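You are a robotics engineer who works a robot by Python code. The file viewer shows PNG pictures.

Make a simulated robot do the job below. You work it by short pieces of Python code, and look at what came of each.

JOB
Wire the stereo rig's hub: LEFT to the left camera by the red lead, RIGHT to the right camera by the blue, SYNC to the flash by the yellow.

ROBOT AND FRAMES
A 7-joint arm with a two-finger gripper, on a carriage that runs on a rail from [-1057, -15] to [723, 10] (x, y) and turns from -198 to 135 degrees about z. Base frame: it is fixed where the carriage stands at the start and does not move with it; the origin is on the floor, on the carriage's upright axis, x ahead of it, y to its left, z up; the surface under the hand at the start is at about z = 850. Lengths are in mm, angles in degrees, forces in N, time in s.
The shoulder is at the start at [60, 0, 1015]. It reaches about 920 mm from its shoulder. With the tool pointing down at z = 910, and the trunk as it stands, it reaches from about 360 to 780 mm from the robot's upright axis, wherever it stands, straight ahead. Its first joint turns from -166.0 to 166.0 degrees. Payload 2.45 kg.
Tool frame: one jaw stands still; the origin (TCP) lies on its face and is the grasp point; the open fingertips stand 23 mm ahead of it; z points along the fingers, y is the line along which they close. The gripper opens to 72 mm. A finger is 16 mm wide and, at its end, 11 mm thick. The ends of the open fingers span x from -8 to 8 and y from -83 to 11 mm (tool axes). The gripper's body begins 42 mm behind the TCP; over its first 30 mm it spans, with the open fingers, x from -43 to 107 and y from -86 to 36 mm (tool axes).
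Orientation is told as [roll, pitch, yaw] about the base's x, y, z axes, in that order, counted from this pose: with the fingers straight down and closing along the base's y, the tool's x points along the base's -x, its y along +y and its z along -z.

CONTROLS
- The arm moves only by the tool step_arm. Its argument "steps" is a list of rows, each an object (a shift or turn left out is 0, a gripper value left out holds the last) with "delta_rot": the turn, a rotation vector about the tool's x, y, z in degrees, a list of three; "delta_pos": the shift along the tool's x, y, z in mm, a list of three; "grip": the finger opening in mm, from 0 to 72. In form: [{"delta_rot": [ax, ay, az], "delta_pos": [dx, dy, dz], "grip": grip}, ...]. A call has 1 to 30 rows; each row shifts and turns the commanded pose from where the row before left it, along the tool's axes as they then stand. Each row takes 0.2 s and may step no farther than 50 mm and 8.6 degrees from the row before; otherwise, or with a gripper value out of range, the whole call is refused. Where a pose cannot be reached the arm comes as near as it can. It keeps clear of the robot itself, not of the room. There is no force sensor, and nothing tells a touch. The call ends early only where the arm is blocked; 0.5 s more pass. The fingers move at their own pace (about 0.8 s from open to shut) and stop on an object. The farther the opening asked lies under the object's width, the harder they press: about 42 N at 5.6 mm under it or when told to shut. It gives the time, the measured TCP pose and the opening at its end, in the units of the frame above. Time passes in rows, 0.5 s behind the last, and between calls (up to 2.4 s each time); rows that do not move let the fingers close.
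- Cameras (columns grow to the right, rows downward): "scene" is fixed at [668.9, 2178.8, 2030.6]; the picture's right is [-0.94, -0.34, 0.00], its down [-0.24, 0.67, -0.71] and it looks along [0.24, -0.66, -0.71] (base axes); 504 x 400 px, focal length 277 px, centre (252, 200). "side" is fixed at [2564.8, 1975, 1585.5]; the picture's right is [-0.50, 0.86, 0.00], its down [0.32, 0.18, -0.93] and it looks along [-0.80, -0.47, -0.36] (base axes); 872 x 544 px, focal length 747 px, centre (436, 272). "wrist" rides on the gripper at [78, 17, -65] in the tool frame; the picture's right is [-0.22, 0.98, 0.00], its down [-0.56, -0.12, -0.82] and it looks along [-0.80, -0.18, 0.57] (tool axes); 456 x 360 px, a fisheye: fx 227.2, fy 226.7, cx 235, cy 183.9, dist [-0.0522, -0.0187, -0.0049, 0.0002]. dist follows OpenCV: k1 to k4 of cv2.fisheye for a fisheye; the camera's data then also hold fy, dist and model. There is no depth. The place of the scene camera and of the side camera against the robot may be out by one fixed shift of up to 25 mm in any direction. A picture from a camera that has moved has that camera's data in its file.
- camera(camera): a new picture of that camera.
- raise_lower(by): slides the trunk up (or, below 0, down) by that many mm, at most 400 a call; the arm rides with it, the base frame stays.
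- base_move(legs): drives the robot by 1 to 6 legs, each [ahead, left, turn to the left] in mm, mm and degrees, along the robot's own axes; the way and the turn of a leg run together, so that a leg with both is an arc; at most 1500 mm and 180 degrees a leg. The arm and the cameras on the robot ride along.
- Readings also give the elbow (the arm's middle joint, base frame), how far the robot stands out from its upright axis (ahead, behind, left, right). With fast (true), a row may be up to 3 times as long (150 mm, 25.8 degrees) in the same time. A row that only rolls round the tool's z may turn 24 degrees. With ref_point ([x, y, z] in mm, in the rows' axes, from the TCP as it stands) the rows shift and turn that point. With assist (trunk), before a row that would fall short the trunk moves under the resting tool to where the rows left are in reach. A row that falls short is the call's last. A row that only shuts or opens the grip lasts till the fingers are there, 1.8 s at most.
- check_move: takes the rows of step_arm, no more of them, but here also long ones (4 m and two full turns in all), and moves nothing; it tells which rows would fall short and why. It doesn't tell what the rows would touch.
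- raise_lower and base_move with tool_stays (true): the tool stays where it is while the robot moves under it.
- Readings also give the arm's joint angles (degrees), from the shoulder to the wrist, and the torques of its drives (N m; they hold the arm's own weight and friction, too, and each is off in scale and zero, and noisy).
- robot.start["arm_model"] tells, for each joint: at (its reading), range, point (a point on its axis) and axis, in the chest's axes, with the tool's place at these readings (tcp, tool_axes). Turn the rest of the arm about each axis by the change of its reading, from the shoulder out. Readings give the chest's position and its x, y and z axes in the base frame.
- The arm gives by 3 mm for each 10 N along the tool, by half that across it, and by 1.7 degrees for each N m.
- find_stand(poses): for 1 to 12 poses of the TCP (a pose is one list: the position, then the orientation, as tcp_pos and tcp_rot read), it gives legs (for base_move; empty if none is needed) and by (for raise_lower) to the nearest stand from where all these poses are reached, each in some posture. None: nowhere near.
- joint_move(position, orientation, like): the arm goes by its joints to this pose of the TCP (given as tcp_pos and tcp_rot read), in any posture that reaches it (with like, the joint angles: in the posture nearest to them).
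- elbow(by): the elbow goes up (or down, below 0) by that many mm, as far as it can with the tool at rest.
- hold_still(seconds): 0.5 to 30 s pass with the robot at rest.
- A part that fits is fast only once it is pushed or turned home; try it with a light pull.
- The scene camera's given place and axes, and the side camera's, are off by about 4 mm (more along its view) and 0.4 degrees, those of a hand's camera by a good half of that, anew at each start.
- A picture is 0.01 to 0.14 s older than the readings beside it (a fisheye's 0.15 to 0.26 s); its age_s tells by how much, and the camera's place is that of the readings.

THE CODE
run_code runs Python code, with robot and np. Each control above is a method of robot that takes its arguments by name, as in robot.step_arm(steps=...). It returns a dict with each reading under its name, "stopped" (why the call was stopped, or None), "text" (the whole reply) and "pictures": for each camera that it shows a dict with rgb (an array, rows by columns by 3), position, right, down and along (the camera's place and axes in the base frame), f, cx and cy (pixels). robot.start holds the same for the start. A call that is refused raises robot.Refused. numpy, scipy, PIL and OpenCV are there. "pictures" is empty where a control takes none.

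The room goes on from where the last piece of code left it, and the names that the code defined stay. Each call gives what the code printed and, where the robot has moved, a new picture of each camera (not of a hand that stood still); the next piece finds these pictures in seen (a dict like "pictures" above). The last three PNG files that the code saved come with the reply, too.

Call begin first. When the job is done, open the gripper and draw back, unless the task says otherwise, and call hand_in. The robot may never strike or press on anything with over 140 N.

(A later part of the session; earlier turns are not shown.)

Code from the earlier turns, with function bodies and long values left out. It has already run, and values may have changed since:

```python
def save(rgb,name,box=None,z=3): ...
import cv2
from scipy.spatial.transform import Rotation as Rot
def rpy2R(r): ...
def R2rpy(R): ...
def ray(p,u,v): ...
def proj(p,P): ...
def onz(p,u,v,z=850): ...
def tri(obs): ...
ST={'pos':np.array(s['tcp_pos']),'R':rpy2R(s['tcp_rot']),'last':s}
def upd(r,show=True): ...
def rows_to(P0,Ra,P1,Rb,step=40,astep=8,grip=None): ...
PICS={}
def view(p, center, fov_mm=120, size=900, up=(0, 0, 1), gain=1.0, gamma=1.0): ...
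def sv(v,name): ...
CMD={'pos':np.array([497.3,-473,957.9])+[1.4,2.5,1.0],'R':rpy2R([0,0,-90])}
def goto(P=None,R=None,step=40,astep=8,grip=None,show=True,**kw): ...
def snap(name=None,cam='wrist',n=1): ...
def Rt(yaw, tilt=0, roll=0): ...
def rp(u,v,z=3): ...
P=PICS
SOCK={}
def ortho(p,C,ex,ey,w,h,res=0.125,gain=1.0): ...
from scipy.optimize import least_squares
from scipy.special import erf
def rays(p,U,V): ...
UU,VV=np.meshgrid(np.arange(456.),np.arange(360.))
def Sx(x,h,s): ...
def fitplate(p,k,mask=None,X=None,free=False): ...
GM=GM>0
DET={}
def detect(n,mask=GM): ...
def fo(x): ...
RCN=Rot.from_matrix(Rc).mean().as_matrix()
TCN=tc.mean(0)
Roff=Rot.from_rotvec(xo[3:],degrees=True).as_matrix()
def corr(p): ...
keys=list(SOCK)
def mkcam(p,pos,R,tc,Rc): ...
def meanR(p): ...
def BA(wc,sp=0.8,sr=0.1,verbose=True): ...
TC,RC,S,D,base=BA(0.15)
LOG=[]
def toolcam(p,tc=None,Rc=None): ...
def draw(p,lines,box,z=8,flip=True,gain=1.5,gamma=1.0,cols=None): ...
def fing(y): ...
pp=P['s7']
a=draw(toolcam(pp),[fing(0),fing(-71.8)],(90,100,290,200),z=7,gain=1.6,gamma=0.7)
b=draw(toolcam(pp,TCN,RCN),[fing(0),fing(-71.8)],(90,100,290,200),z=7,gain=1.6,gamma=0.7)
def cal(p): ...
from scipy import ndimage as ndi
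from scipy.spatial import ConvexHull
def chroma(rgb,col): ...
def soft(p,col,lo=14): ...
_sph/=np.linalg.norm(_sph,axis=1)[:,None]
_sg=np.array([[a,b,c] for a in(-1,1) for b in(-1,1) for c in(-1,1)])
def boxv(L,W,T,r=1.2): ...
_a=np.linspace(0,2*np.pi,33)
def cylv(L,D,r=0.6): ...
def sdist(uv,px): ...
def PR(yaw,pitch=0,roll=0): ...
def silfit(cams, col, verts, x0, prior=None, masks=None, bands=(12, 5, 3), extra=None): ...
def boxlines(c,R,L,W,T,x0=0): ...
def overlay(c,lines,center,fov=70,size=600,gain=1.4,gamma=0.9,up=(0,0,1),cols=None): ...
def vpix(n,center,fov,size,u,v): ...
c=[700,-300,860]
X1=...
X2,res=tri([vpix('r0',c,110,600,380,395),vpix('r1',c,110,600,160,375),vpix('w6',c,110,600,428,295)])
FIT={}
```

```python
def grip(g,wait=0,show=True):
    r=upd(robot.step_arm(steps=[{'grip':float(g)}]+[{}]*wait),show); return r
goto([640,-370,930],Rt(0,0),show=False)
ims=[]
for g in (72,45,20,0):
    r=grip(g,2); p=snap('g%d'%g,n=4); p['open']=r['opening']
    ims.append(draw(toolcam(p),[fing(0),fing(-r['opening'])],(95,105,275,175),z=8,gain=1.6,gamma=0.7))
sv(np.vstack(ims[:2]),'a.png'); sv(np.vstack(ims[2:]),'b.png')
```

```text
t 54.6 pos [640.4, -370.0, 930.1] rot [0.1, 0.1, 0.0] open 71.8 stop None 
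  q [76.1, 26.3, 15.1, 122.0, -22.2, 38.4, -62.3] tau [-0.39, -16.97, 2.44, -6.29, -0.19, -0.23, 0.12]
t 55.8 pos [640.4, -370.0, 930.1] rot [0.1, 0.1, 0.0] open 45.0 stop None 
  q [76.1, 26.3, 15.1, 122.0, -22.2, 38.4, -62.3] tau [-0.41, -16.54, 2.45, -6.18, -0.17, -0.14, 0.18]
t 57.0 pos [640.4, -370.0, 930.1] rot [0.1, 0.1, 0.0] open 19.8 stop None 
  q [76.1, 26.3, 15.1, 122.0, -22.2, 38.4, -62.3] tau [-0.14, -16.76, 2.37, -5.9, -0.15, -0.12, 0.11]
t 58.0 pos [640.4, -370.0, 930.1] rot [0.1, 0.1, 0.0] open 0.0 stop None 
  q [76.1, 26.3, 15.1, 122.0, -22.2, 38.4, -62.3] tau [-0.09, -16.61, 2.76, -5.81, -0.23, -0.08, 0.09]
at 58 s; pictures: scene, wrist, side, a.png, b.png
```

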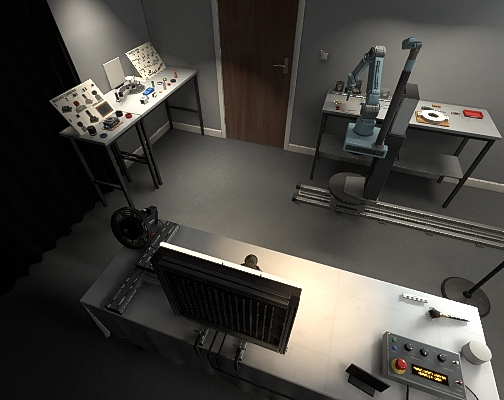

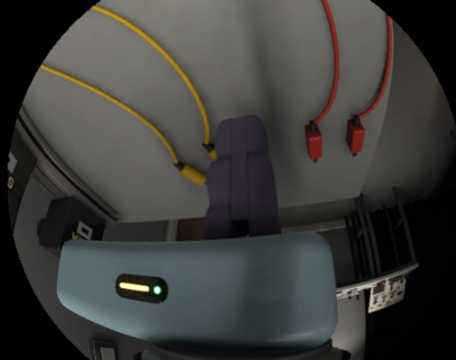

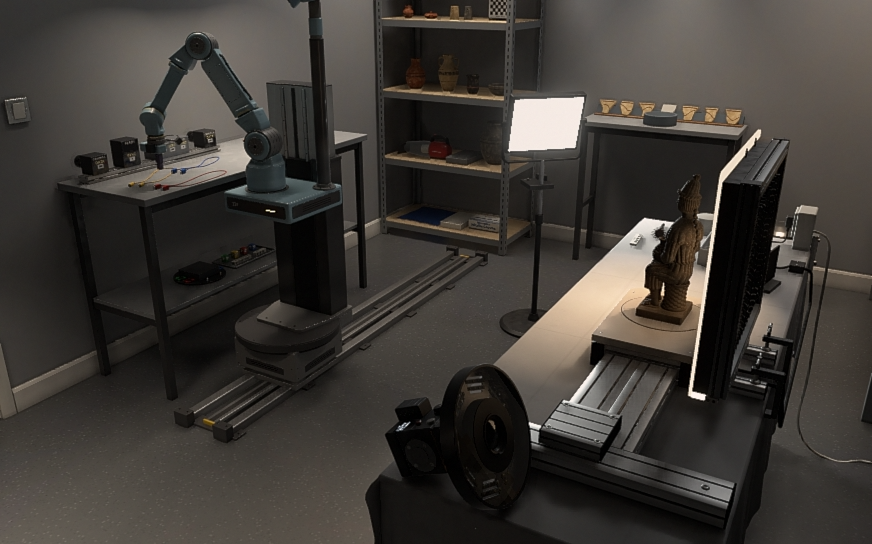

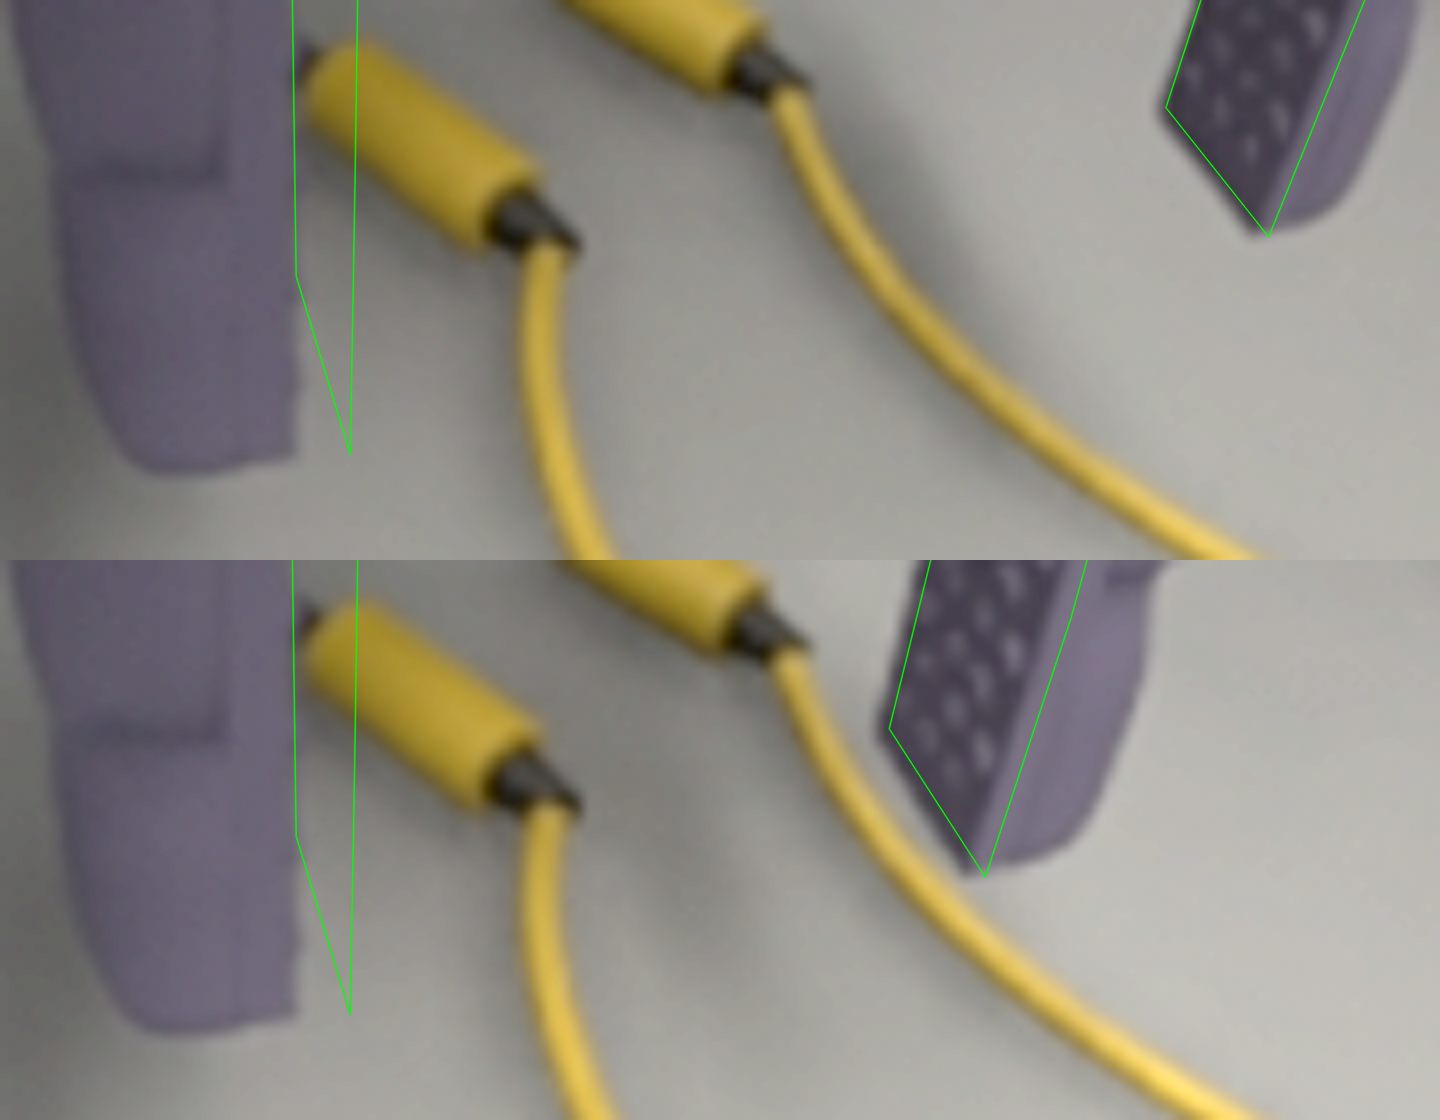

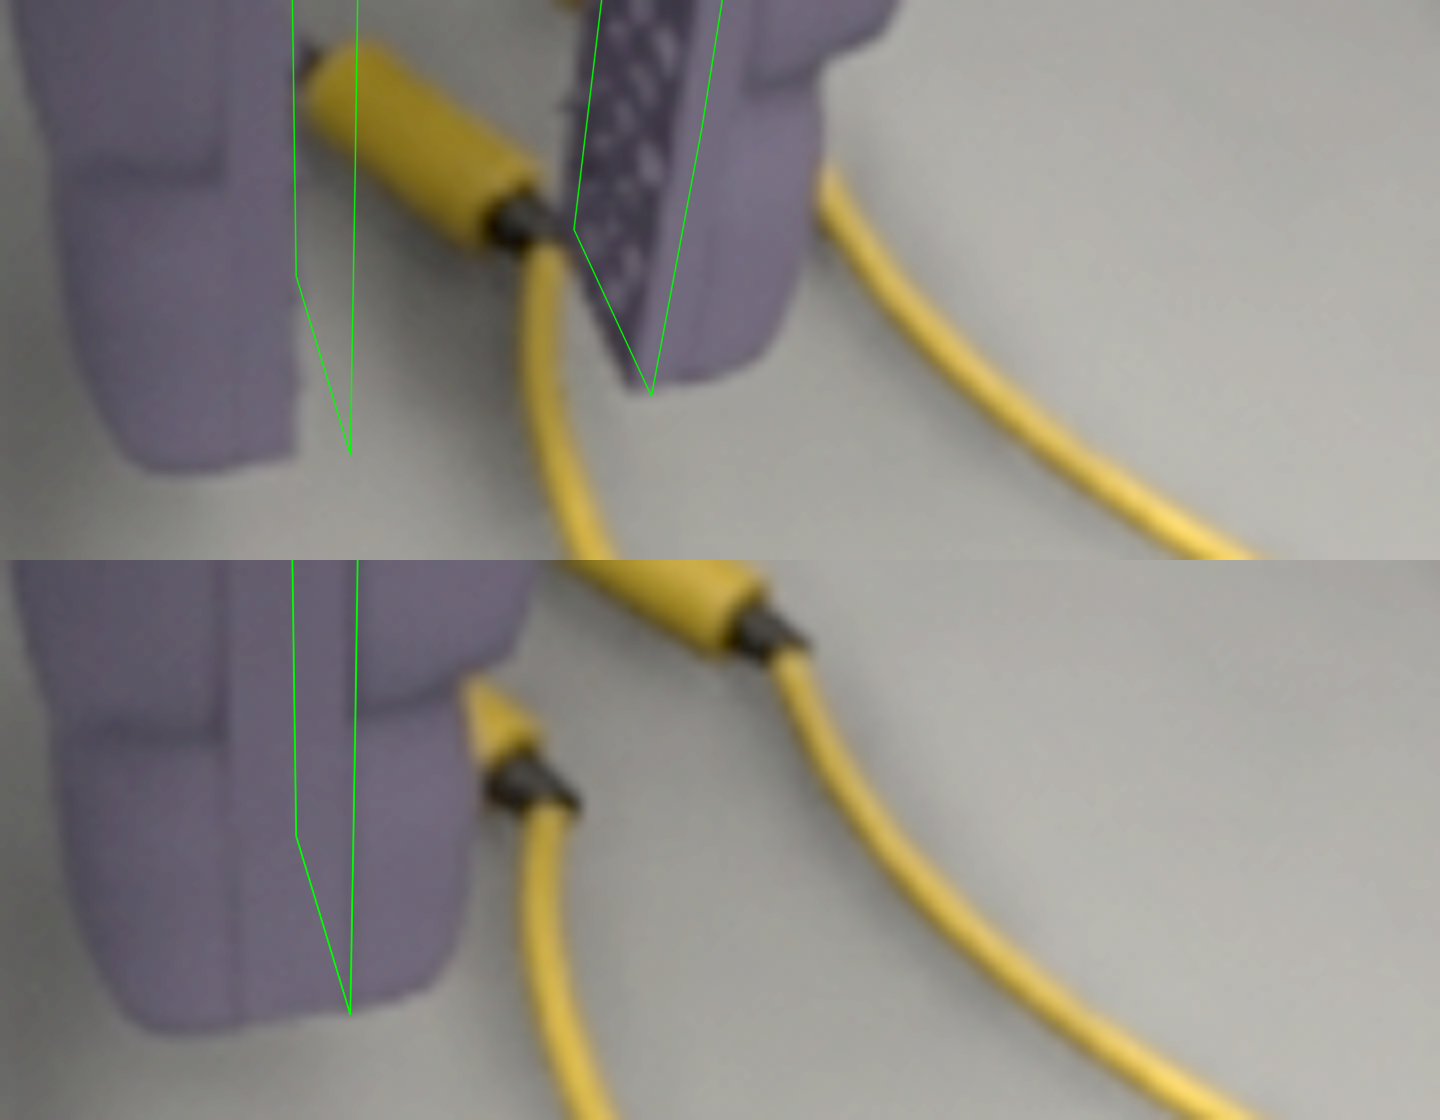

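```python
def dpx(u,v,box=(95,105,275,175),z=8):
    W=(box[2]-box[0])*z;H=(box[3]-box[1])*z
    return np.array([(W-1-u+0.5)/z-0.5+box[0],(H-1-v+0.5)/z-0.5+box[1]])
FOB=[([8,-71.8,23],dpx(1255,236)),([-8,-71.8,23],dpx(1158,113)),([8,-45,23],dpx(967,318)),([-8,-45,23],dpx(877,175)),([8,-19.8,23],dpx(627,392)),([8,0,23],dpx(295,455))]
def v2raw(n,center,fov,size,u,v):
    q=cal(n); vv=view(q,center,fov,size); return proj(q,q['position']+100*ray(vv,u,v))
c=[700,-300,860]
PT={}
for n,k,u,v in [('r0','A',191,265),('r0','B',384,382),('r1','A',321,217),('r1','B',161,356),('r2','A',365,236),('w6','A',214,315),('w6','B',428,266)]:
    PT[n,k]=v2raw(n,c,110,600,u,v)
PT0={'A':np.array([706,-314,868.]),'B':np.array([705,-277,868.])}
def BA2(wc=0.15,sp=0.75,sr=0.1):
    nms=[n for n in P if 'cpos' in P[n] and (any((n,k) in DET for k in SOCK) or any((n,k) in PT for k in PT0))]
    base={n:((P[n]['tcp']+P[n]['position']-P[n]['R']@TCN)/2,meanR(P[n])) for n in nms}
    ks=keys+list(PT0); X0={**SOCK,**PT0}; nk=6+3*len(ks)
    def unpack(x):
        tc=TCN+x[:3]; Rc=Rot.from_rotvec(x[3:6],degrees=True).as_matrix()@RCN
        return tc,Rc,{k:X0[k]+x[6+3*i:9+3*i] for i,k in enumerate(ks)},x[nk:].reshape(-1,6)
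    def fres(tc,Rc):
        q=toolcam(P['g0'],tc,Rc); return np.array([proj(q,a)-b for a,b in FOB])
    def f(x):
        tc,Rc,S,D=unpack(x); res=[]
        for i,n in enumerate(nms):
            q=mkcam(P[n],base[n][0]+D[i,:3],Rot.from_rotvec(D[i,3:],degrees=True).as_matrix()@base[n][1],tc,Rc)
            for k in ks:
                if (n,k) in DET: res+=list((proj(q,S[k])-DET[n,k]['uv'])/0.25)
                if (n,k) in PT: res+=list((proj(q,S[k])-PT[n,k])/0.7)
        res+=list(fres(tc,Rc).ravel()/0.6)
        A=np.array([S[k] for k in keys]); M=np.stack([A[:,0]-450,np.ones(6)],1)
        for j in (1,2): res+=list((A[:,j]-M@np.linalg.lstsq(M,A[:,j],rcond=None)[0])/0.3)
        return np.concatenate([res,(D[:,:3]/sp).ravel(),(D[:,3:]/sr).ravel(),x[:3]/2.5,x[3:6]/0.4])
    o=least_squares(f,np.zeros(nk+6*len(nms)),loss='soft_l1',f_scale=2)
    tc,Rc,S,D=unpack(o.x); sd=np.sqrt(np.diag(np.linalg.inv(o.jac.T@o.jac)))
    print('cost',o.cost,'he',o.x[:6],'sd',sd[:6],'Dstd',D.std(0)); print(fres(tc,Rc).T)
    for k in ks: print('  ',k,S[k])
    for i,n in enumerate(nms): print(n,D[i,:3],end='; ')
    return tc,Rc,S
TC,RC,S=BA2(); print(TC)
```

```text
cost 59.40479830333504 he [-2.27 -2.1  -0.45 -0.12 -0.3  -0.23] sd [0.44 0.48 0.55 0.12 0.22 0.13] Dstd [0.84 0.63 0.48 0.01 0.06 0.04]
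[[ 0.06  0.76  0.18  0.82  0.09 -3.36]
 [-0.29  0.68 -0.09  0.78 -0.68 -0.01]]
   camL [ 742.29 -589.07  911.73]
   flash [ 592.56 -590.88  911.8 ]
   RIGHT [ 441.89 -592.72  912.09]
   LEFT [ 381.94 -593.51  912.11]
   SYNC [ 321.99 -594.22  912.16]
   camR [ 162.98 -596.37  912.3 ]
   A [ 707.64 -315.43  866.58]
   B [ 705.02 -275.95  866.1 ]
w4 [-0.24  0.1   0.44]; w5 [-0.49  0.2   0.27]; w6 [ 0.25  0.1  -0.32]; s0 [ 0.43  0.04 -0.48]; s1 [-0.68 -0.22  0.49]; s2 [ 1.27 -0.08 -0.18]; s3 [ 1.04  0.57 -0.04]; s4 [1.46 0.97 0.86]; s5 [ 0.18  0.09 -0.06]; s6 [-0.02  0.91  0.61]; s7 [ 1.01 -1.15 -0.47]; h0 [-0.68 -0.36  0.21]; h1 [-0.76  0.51 -0.73]; h2 [-0.16 -0.98 -0.04]; h3 [-0.89 -0.26  0.01]; h4 [-0.06 -1.26 -0.68]; h5 [-0.18  0.11  0.17]; h6 [ 0.88  0.16 -1.08]; h7 [-2.36  0.31  0.57]; r0 [-0.46  1.16 -0.2 ]; r1 [ 0.25 -0.8   0.49]; r2 [-0.05 -0.31  0.04]; [ 76.22  14.97 -65.09]
at 58 s; pictures: none, as the robot has not moved
```

```python
for k in keys: SOCK[k]=S[k].copy()
RIGYAW=np.degrees(np.arctan2(SOCK['camL'][1]-SOCK['camR'][1],SOCK['camL'][0]-SOCK['camR'][0])); print('rig yaw',RIGYAW)
def soft(p,col,lo=0.06):
    rgb=p['rgb'].astype(float); s=chroma(p['rgb'],col); sn=s/(rgb.max(2)+12)
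    m=sn>0.25
    core=ndi.binary_erosion(m,iterations=1)
    if not core.any(): return m*0.
    idx=ndi.distance_transform_edt(~core,return_distances=False,return_indices=True)
    ref=s[idx[0],idx[1]]
    out=np.clip(s/np.maximum(ref,8),0,1); out[core]=1
    return out
for nm,X,ns in (('r1',[707.6,-315.4,858],['r0','r1','r2','w6']),('r2',[705,-276,858],['r0','r1','w6'])):
    cams=[cal(n) for n in ns]
    vf=lambda x,i: boxv(*x[4:7])@PR(x[3],0,90).T+x[:3]+x[7+3*i:10+3*i]
    ex=lambda x,i: [(cylv(12,7)+[-x[4]/2-6,0,0])@PR(x[3]).T+x[:3]+x[7+3*i:10+3*i],(boxv(10,12,5)+[x[4]/2+5,0,0])@PR(x[3],0,90).T+x[:3]+x[7+3*i:10+3*i]]
    x,rms,sd=silfit(cams,'red',vf,list(X)+[5,28,17,11]+[0]*3*len(ns),prior=lambda x:x[7:]/0.5,extra=ex,bands=(5,3,3))
    print(nm,x,rms,sd[:7]); FIT[nm]=x
    sv(np.hstack([overlay(cm,boxlines(x[:3]+x[7+3*i:10+3*i],PR(x[3],0,90),*x[4:7]),x[:3],size=400) for i,cm in enumerate(cams)]),nm+'.png')
sv(np.hstack([(soft(P[n],'red')*255).astype(np.uint8) for n in ('r0','r1','w6')]),'a.png')
```

```text
rig yaw 0.7226266843760953
r1 [ 706.37 -315.18  861.7     3.65   26.59   17.47   10.52    2.56   -0.37    0.38   -0.25    2.09   -0.32    0.13    0.33   -0.88   -0.35   -0.98    0.6 ] 0.1489733759731625 [0.64 0.73 1.02 0.26 0.27 0.33 0.13]
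r2 [ 704.24 -276.36  859.94    3.72   26.61   16.92   11.09    0.21   -1.09   -1.23   -0.06    1.93    0.08   -0.12   -0.01    0.31] 0.14909807592022695 [0.41 0.59 0.72 0.25 0.28 0.4  0.12]
at 58 s; pictures: r1.png, r2.png, a.png
```

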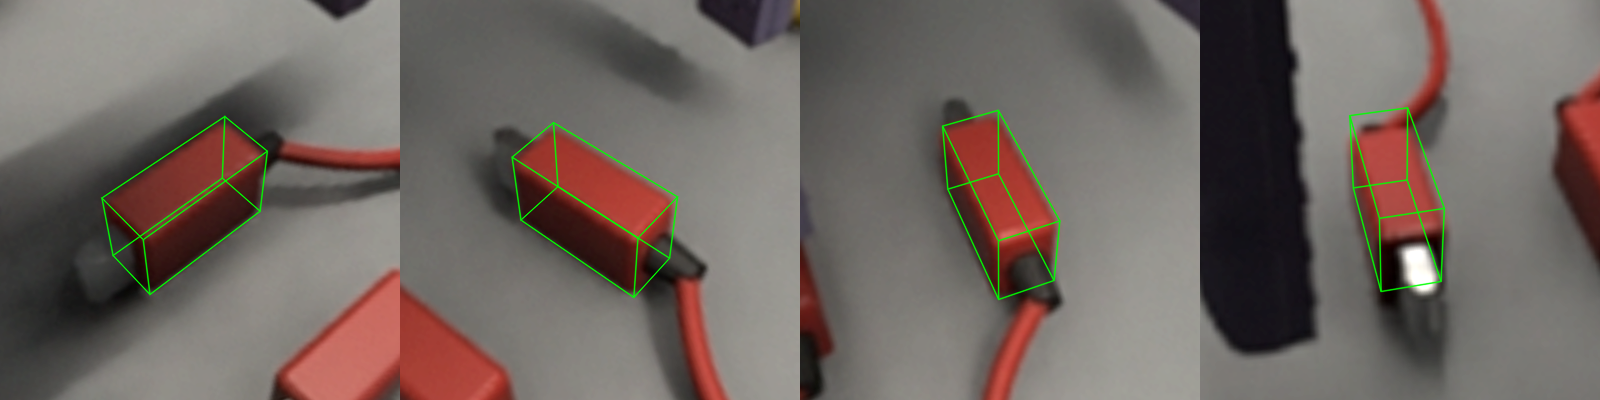

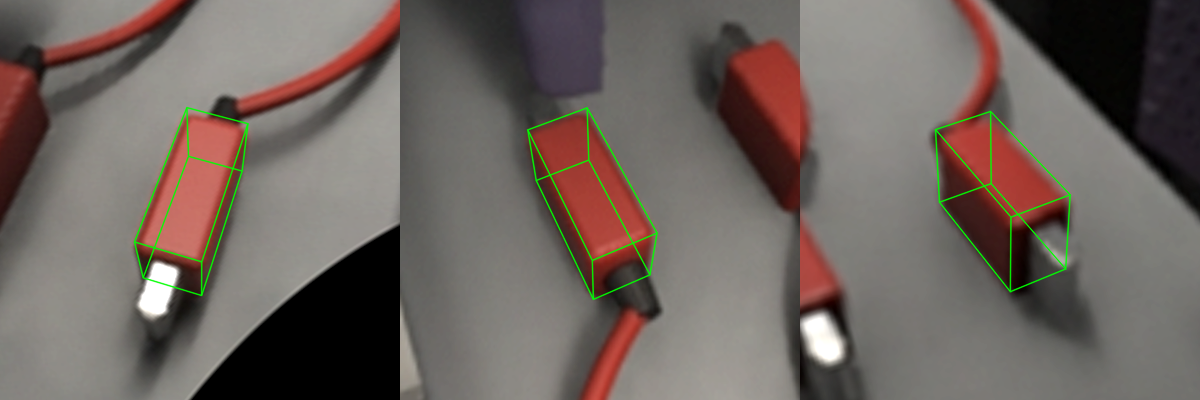

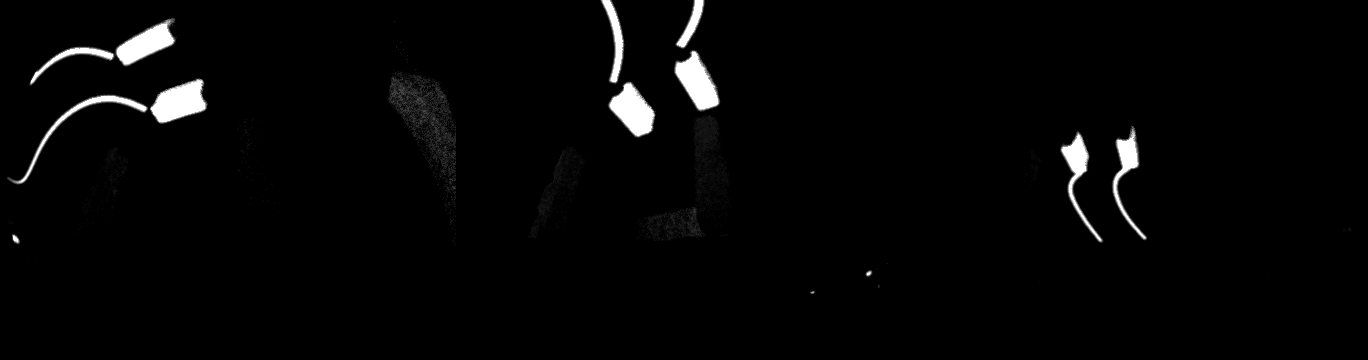

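```python
ZT=850.
def uv2(yaw): a=np.radians(yaw); return np.array([np.cos(a),np.sin(a),0]),np.array([-np.sin(a),np.cos(a),0])
grip(40)
c=np.array([707.6,-315.4,0]); yaw=4; ex_,ey_=uv2(yaw)
Pp=c+ey_*(5.5+4); 
goto(Pp+[0,0,910],Rt(yaw))
goto(Pp+[0,0,863+23],Rt(yaw),step=10)
p=snap('t0',n=2); q=cal(p)
sv(np.hstack([overlay(q,boxlines(c+[0,0,858.5],PR(yaw,0,90),27,17,11),c+[0,0,862],fov=80),overlay(q,[],c+[0,0,862],fov=160)]),'a.png')
```

```text
t 58.8 pos [640.4, -370.0, 930.1] rot [0.1, 0.1, 0.0] open 40.1 stop None 
  q [76.1, 26.3, 15.1, 122.0, -22.2, 38.4, -62.3] tau [0.07, -16.6, 2.36, -5.95, -0.2, -0.21, 0.08]
t 60.0 pos [709.1, -306.9, 908.8] rot [0.0, 0.0, 3.7] open 40.1 stop None 
  q [63.0, 27.2, 14.6, 126.1, -22.7, 32.7, -49.7] tau [0.35, -15.9, 2.56, -5.85, -0.11, 0.04, 0.0]
  err [ 2.16 -0.98 -1.2 ] [ 0.   0.  -0.3]
t 61.2 pos [708.9, -306.2, 885.8] rot [0.0, 0.0, 3.7] open 40.1 stop None 
  q [61.6, 30.1, 12.9, 127.0, -23.0, 28.3, -47.2] tau [0.17, -17.14, 2.37, -5.42, -0.21, -0.09, 0.05]
  err [ 1.96 -0.28 -0.2 ] [ 0.   0.  -0.3]
at 61 s; pictures: scene, wrist, side, a.png
```

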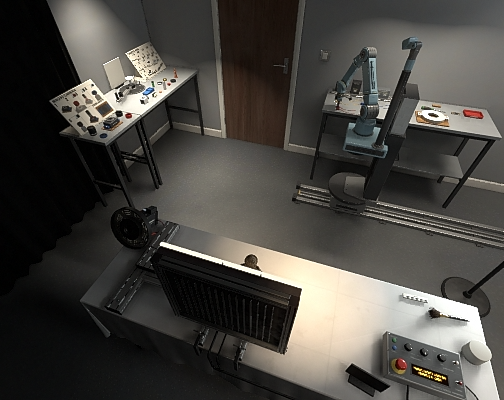

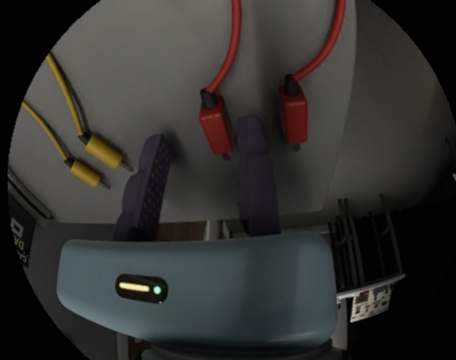

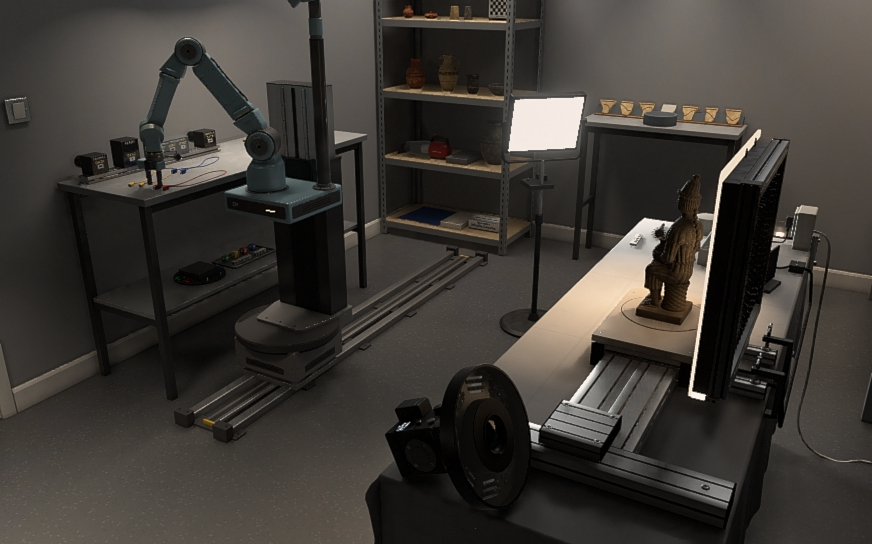

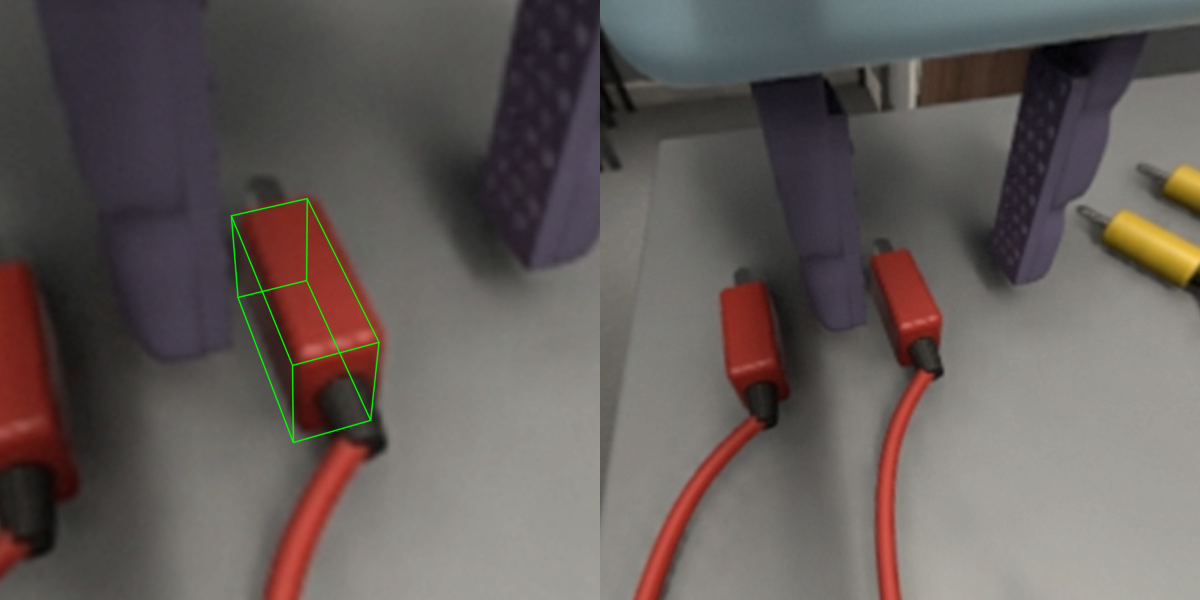

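```python
def path(pts,R=None,grip=None,show=True):
    R=CMD['R'] if R is None else R
    rows=[];p0=CMD['pos'];R0_=CMD['R']
    for p1 in pts:
        rows+=rows_to(p0,R0_,p1,R,grip=grip); p0=np.array(p1,float); R0_=R
    assert len(rows)<=30
    r=upd(robot.step_arm(steps=rows),show)
    if r['stopped']:
        print('STOPPED',r['text']); CMD['pos']=ST['pos'].copy(); CMD['R']=ST['R'].copy(); return r
    CMD['pos']=p0.copy(); CMD['R']=R.copy()
    if show: print('  err',ST['pos']-p0)
    return r
def tipover(dirv,gap=4.5,smax=15):
    p0=CMD['pos'].copy(); pts=[p0+dirv*gap*0.5,p0+dirv*gap]
    for s_ in np.arange(1.5,smax+0.1,1.5):
        z=np.sqrt(17.2**2-(11-min(s_,11))**2)-13.2
        pts.append(p0+dirv*(gap+s_)+[0,0,z])
    return path(pts)
tipover(-ey_)
robot.hold_still(seconds=0.5)
p=snap('t1',n=2); q=cal(p)
sv(overlay(q,[],c+[0,-10,862],fov=120,size=800),'a.png')
```

```text
t 63.9 pos [707.6, -326.2, 888.4] rot [0.0, 0.0, 3.7] open 40.1 stop None 
  q [64.8, 31.1, 14.8, 123.9, -25.1, 31.2, -48.7] tau [0.22, -17.02, 2.77, -5.74, -0.2, -0.1, 0.06]
  err [-0.7  -0.82 -1.6 ]
at 64 s; pictures: scene, wrist, side, a.png
```

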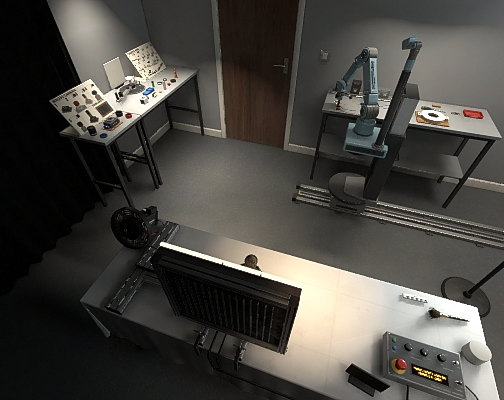

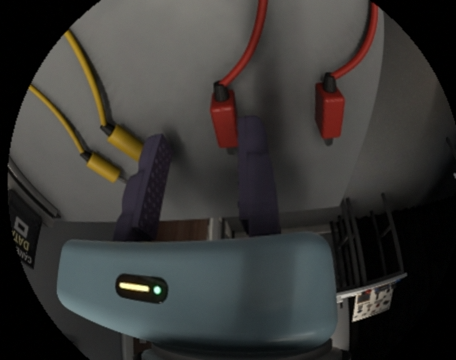

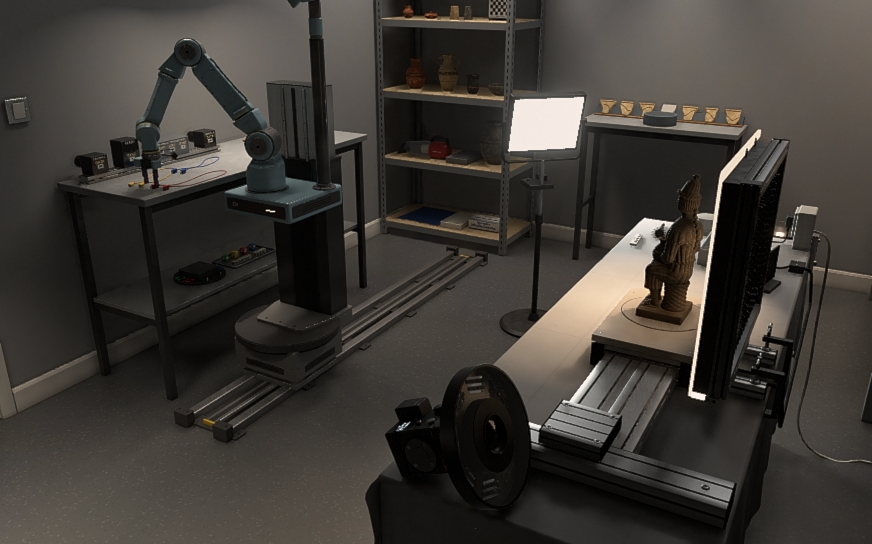

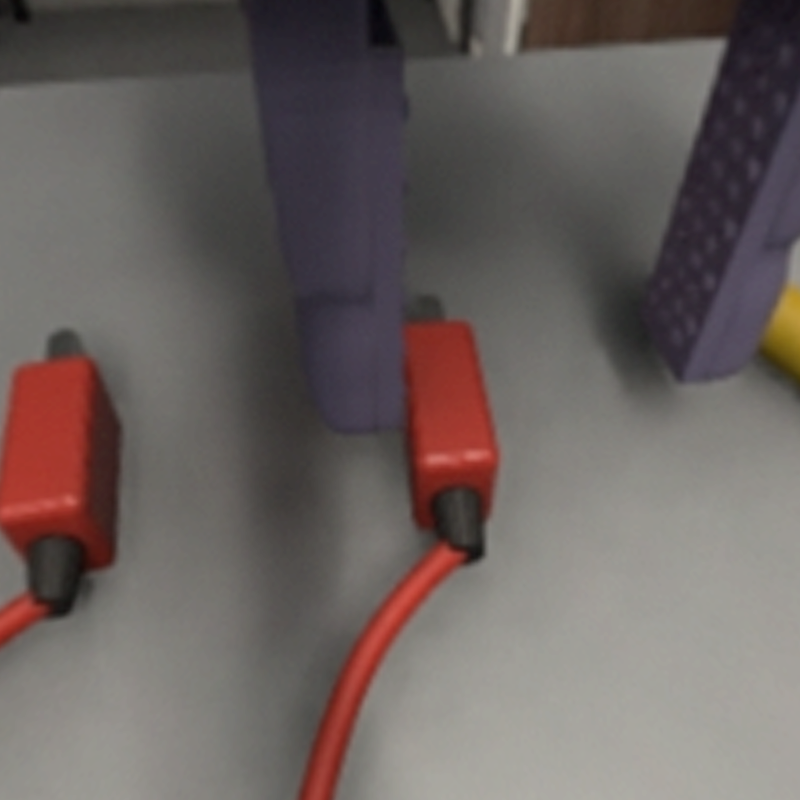

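```python
DIM=(27,17,11)
def gmask(op):
    m=np.zeros((360,456),np.uint8); q=toolcam(P['g0'])
    for y0,y1 in((0.3,15),(-op-15,-op-0.3)):
        V=np.array([[x,y,z] for x in(-8.5,8.5) for y in(y0,y1) for z in(-40,-20,0,10,23.5)])
        cv2.fillConvexPoly(m,cv2.convexHull(np.round(proj(q,V)).astype(np.int32)),1)
    m[236:,:]=1
    return ndi.binary_dilation(m>0,iterations=1)
def tailx(c,R,L=27): return [(cylv(11,7)+[-L/2-5.5,0,0])@R.T+c]
def fitflat(names,col,c0,yaw0,roll=0,op=None,bands=(10,5,3),show='a.png',freeroll=False):
    cams=[cal(n) for n in names]; op=ST['last']['opening'] if op is None else op
    def pose(x):
        ro=x[3] if freeroll else roll
        h=abs(np.sin(np.radians(ro)))*8.5+abs(np.cos(np.radians(ro)))*5.5
        return np.array([x[0],x[1],ZT+h]),PR(x[2],0,ro)
    V=boxv(*DIM)
    vf=lambda x,i: V@pose(x)[1].T+pose(x)[0]
    x,rms,sd=silfit(cams,col,vf,[c0[0],c0[1],yaw0,roll],prior=lambda x:[(x[3]-roll)/20],masks=[gmask(op)]*len(cams),bands=bands,extra=lambda x,i:tailx(*pose(x)))
    c,R=pose(x); print('fit',x,'rms',round(rms,3),'sd',sd)
    if show: sv(np.hstack([overlay(cm,boxlines(c,R,*DIM)+boxlines(c,R,10,12,5,18.5),c,size=600) for cm in cams]),show)
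    return c,x[2],x[3]
goto(CMD['pos']+ey_*4,step=4)
snap('t2',n=2)
c,yaw,ro=fitflat(['t2'],'red',[708,-331],4,90,freeroll=True)
```

```text
t 65.3 pos [708.4, -323.3, 889.4] rot [0.0, 0.0, 3.7] open 40.1 stop None 
  q [64.4, 30.8, 14.7, 124.6, -24.9, 30.6, -48.2] tau [0.14, -18.16, 2.29, -5.02, -0.17, -0.19, 0.12]
  err [ 0.38 -1.91 -0.6 ] [ 0.   0.  -0.3]
fit [ 706.73 -332.59   -1.06   91.07] rms 0.136 sd [0.15 0.06 0.35 0.48]
at 65 s; pictures: scene, wrist, side, a.png
```

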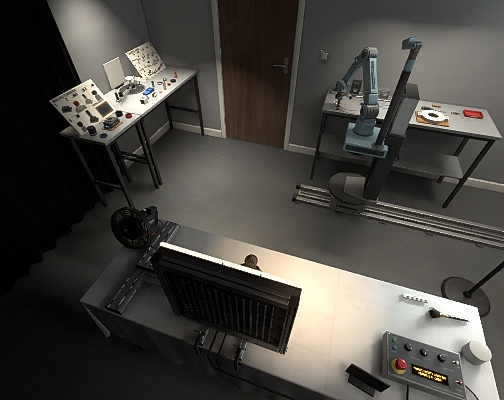

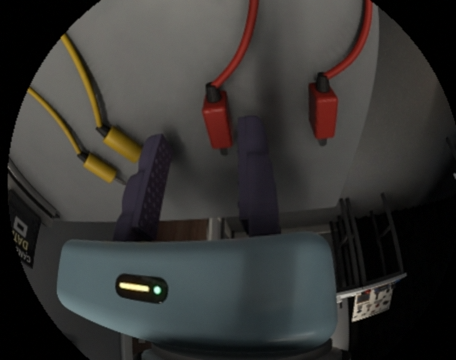

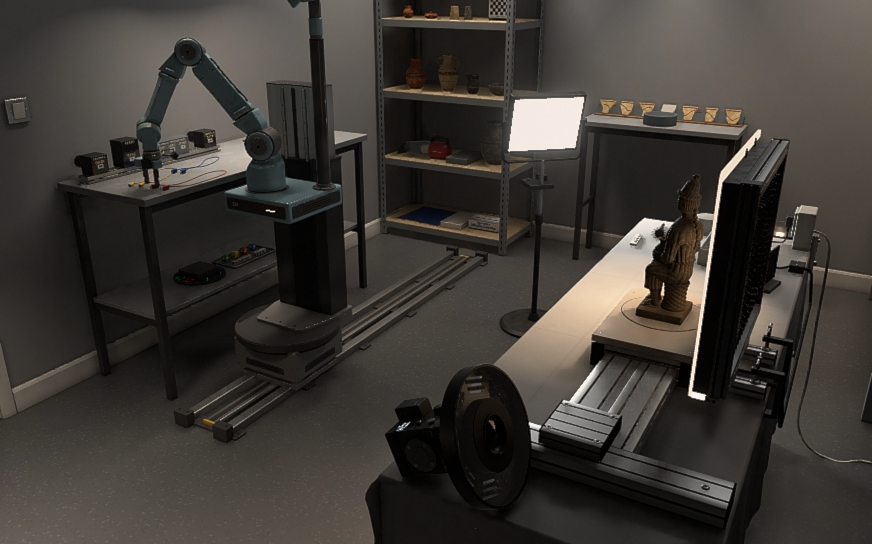

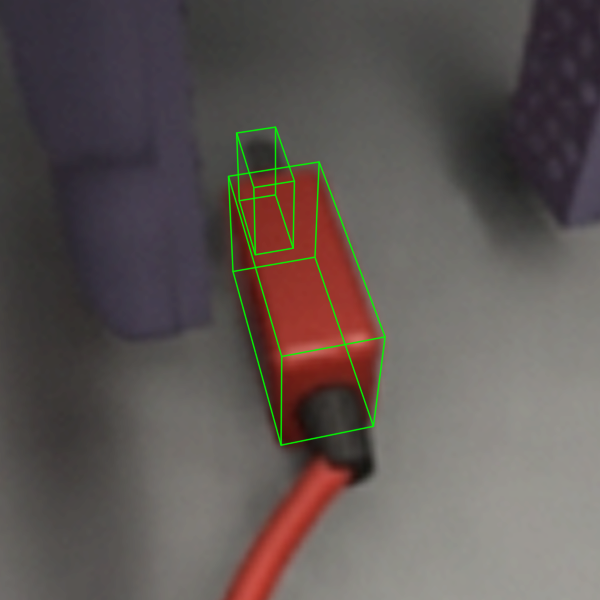

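```python
ex_,ey_=uv2(0)
g=c+ey_*(5.5+1.0); g[2]=860.5+23
goto(g+[0,1,0],Rt(0),step=5)
grip(6,3)
snap('t3',n=2)
goto(CMD['pos']+[0,0,25],step=10)
def posefor(ptool,Pw,R): return np.array(Pw,float)-R@np.array(ptool,float)
Rr=Rt(0,0,-52); print(Rr)
piv=np.array([0,0,33.5])
print(robot.check_move(steps=rows_to(CMD['pos'],CMD['R'],posefor(piv,[645,-355,852],Rr),Rr))['text'])
p=snap('t4',n=2)
sv(np.hstack([overlay(toolcam(P[n]),boxlines(np.array([0,-5.5,25]),PR(180,0,90),*DIM),[0,-5,22],up=(0,0,-1)) for n in('t3','t4')]),'a.png')
```

```text
t 66.1 pos [707.4, -325.4, 882.0] rot [0.0, 0.1, -0.1] open 40.1 stop None 
  q [63.7, 31.8, 13.2, 124.4, -23.9, 29.5, -45.1] tau [0.44, -17.51, 1.82, -5.44, -0.06, -0.08, 0.06]
  err [ 0.67 -0.31 -1.5 ] [ 0.   0.1 -0.1]
t 67.6 pos [707.4, -325.4, 882.0] rot [0.0, 0.1, -0.1] open 10.6 stop None 
  q [63.7, 31.8, 13.2, 124.4, -23.9, 29.5, -45.1] tau [-0.46, -17.64, 2.82, -4.93, -0.14, -0.07, 0.1]
t 68.6 pos [706.2, -324.8, 905.8] rot [0.0, 0.1, -0.1] open 10.6 stop None 
  q [65.0, 28.6, 14.9, 123.7, -23.4, 34.0, -47.9] tau [0.64, -17.81, 2.45, -6.18, -0.1, -0.01, 0.14]
  err [-0.53  0.29 -2.7 ] [ 0.   0.1 -0.1]
[[-1.    0.    0.  ]
 [ 0.    0.62 -0.79]
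 [ 0.   -0.79 -0.62]]
would fall short: row 6, 7 (row 6: joint 4 at its end (1 is at the shoulder); short by 6.0 mm and 4.0 degrees; the last pose is in reach with the trunk moved by -200.0 mm; with assist the robot looks for a place from which the rows are in reach)
at 69 s; pictures: scene, wrist, side, a.png
```

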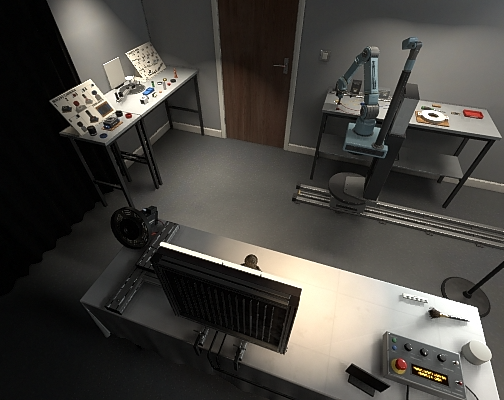

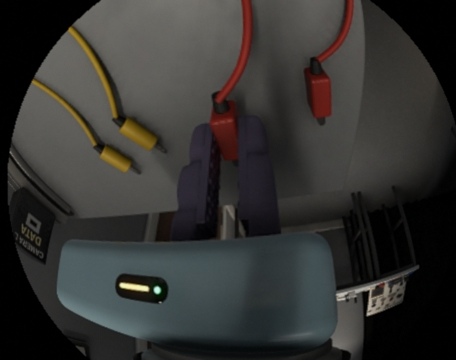

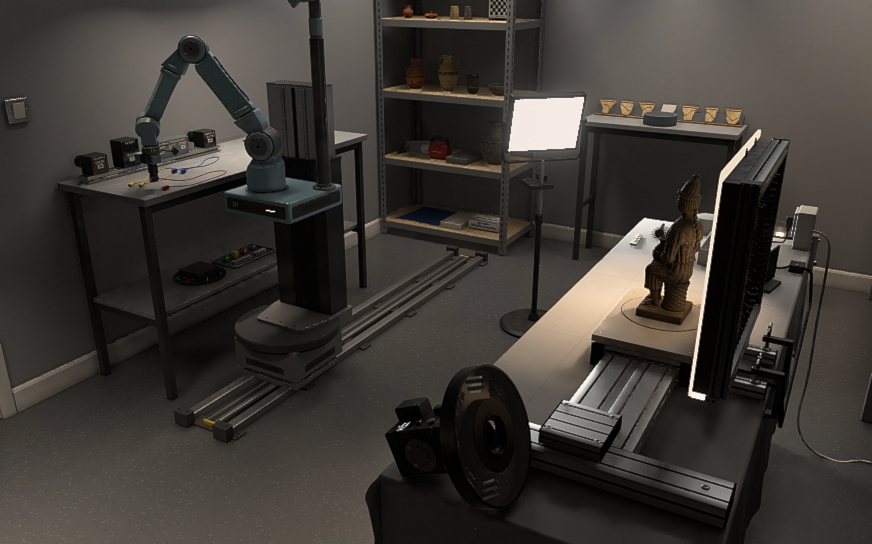

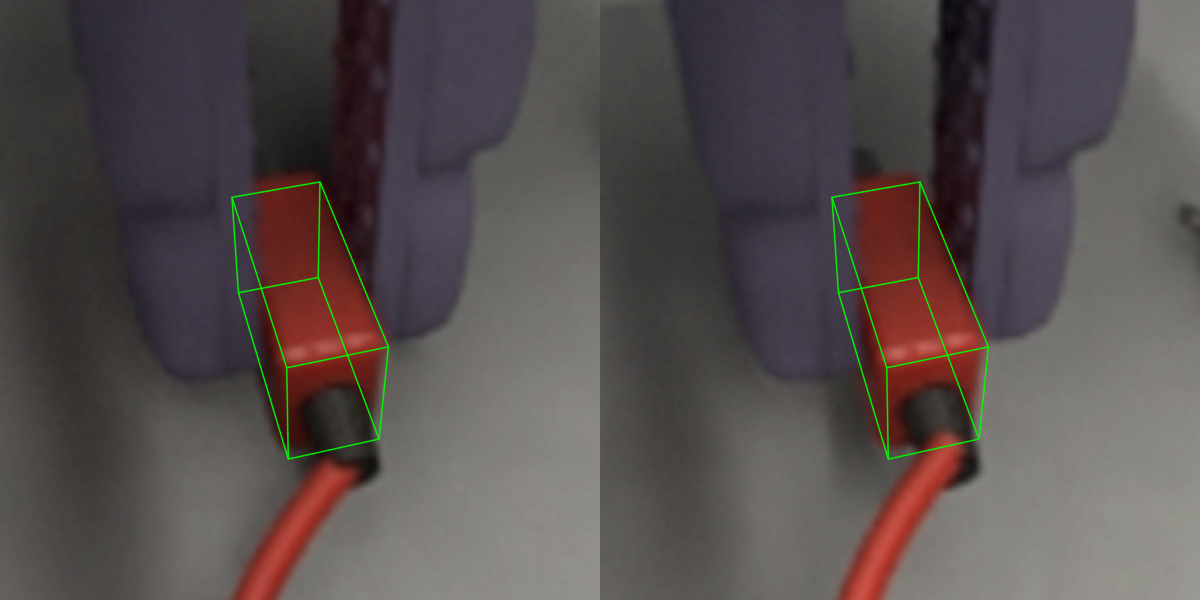

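```python
for hd,X in((-30,[630,-365,852]),(-45,[610,-370,852]),(-60,[600,-370,852]),(-90,[570,-370,852])):
    Rr=Rt(hd,0,-52)
    print(hd,robot.check_move(steps=rows_to(CMD['pos'],CMD['R'],posefor(piv,X,Rr),Rr))['text'])
def sidecrop(name='c.png',box=(60,110,260,210),z=6,n=3):
    p=snap(cam='side',n=n); im=np.clip(255*(p['rgb']/255.*1.3)**0.85,0,255).astype(np.uint8); save(im,name,box,z); return p
sidecrop();
```

```text
-30 every row is in reach
-45 every row is in reach
-60 every row is in reach
-90 every row is in reach
at 69 s; pictures: scene, wrist, side, c.png
```

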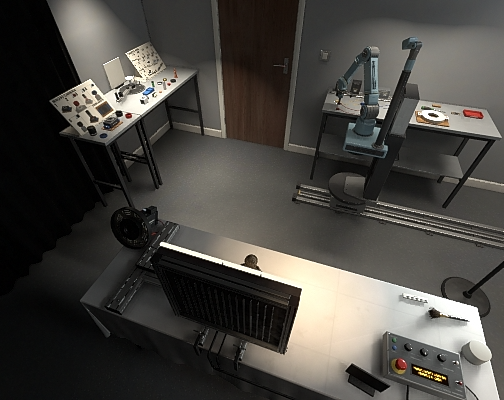

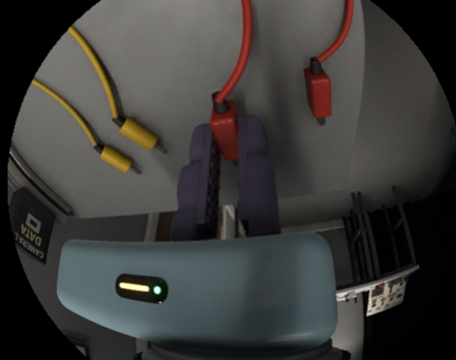

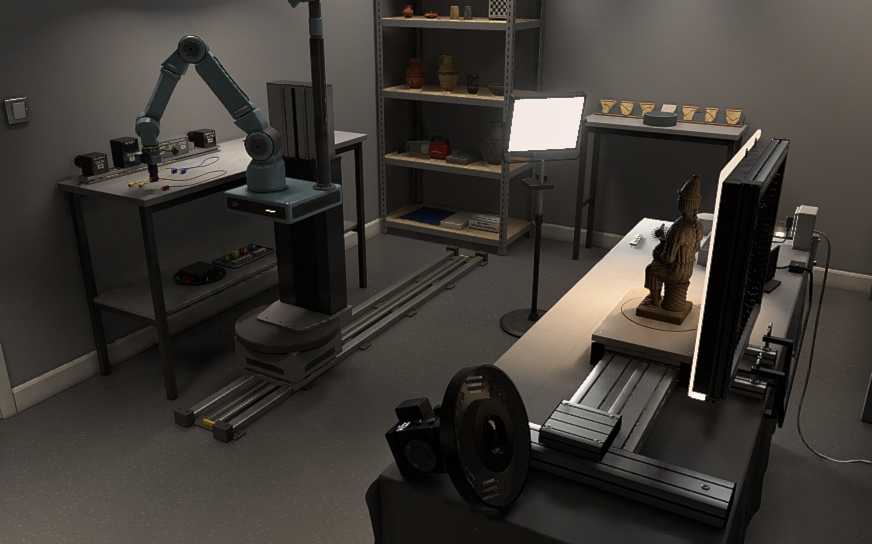

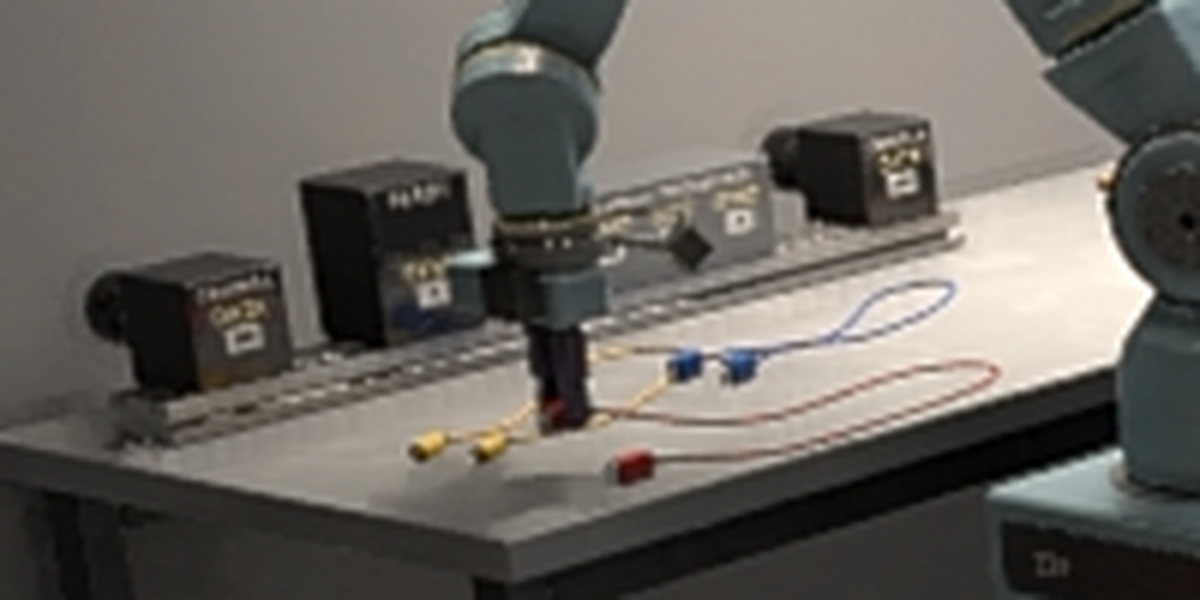

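```python
def topmap(q,x0=120,x1=820,y0=-620,y1=-220,res=0.5,z=853,gain=1.3,mask=None):
    q=dict(q)
    im=ortho(q,[(x0+x1)/2,(y0+y1)/2,z],[-1,0,0],[0,1,0],x1-x0,y1-y0,res,gain).copy()
    for x in range(int(np.ceil(x0/50))*50,int(x1),50):
        u=int((x1-x)/res); cv2.line(im,(u,0),(u,12),(0,255,0),1); cv2.putText(im,str(x),(u-15,25),0,0.45,(0,255,0),1)
        for y in range(int(np.ceil(y0/50))*50,int(y1),50): cv2.circle(im,(u,int((y-y0)/res)),1,(0,255,0),-1)
    for y in range(int(np.ceil(y0/50))*50,int(y1),50):
        v=int((y-y0)/res); cv2.putText(im,str(y),(2,v+4),0,0.45,(0,255,0),1)
    return im
sv(topmap(cal('w2')),'a.png'); sv(topmap(P['w1']),'b.png')
```

```text
at 69 s; pictures: a.png, b.png
```

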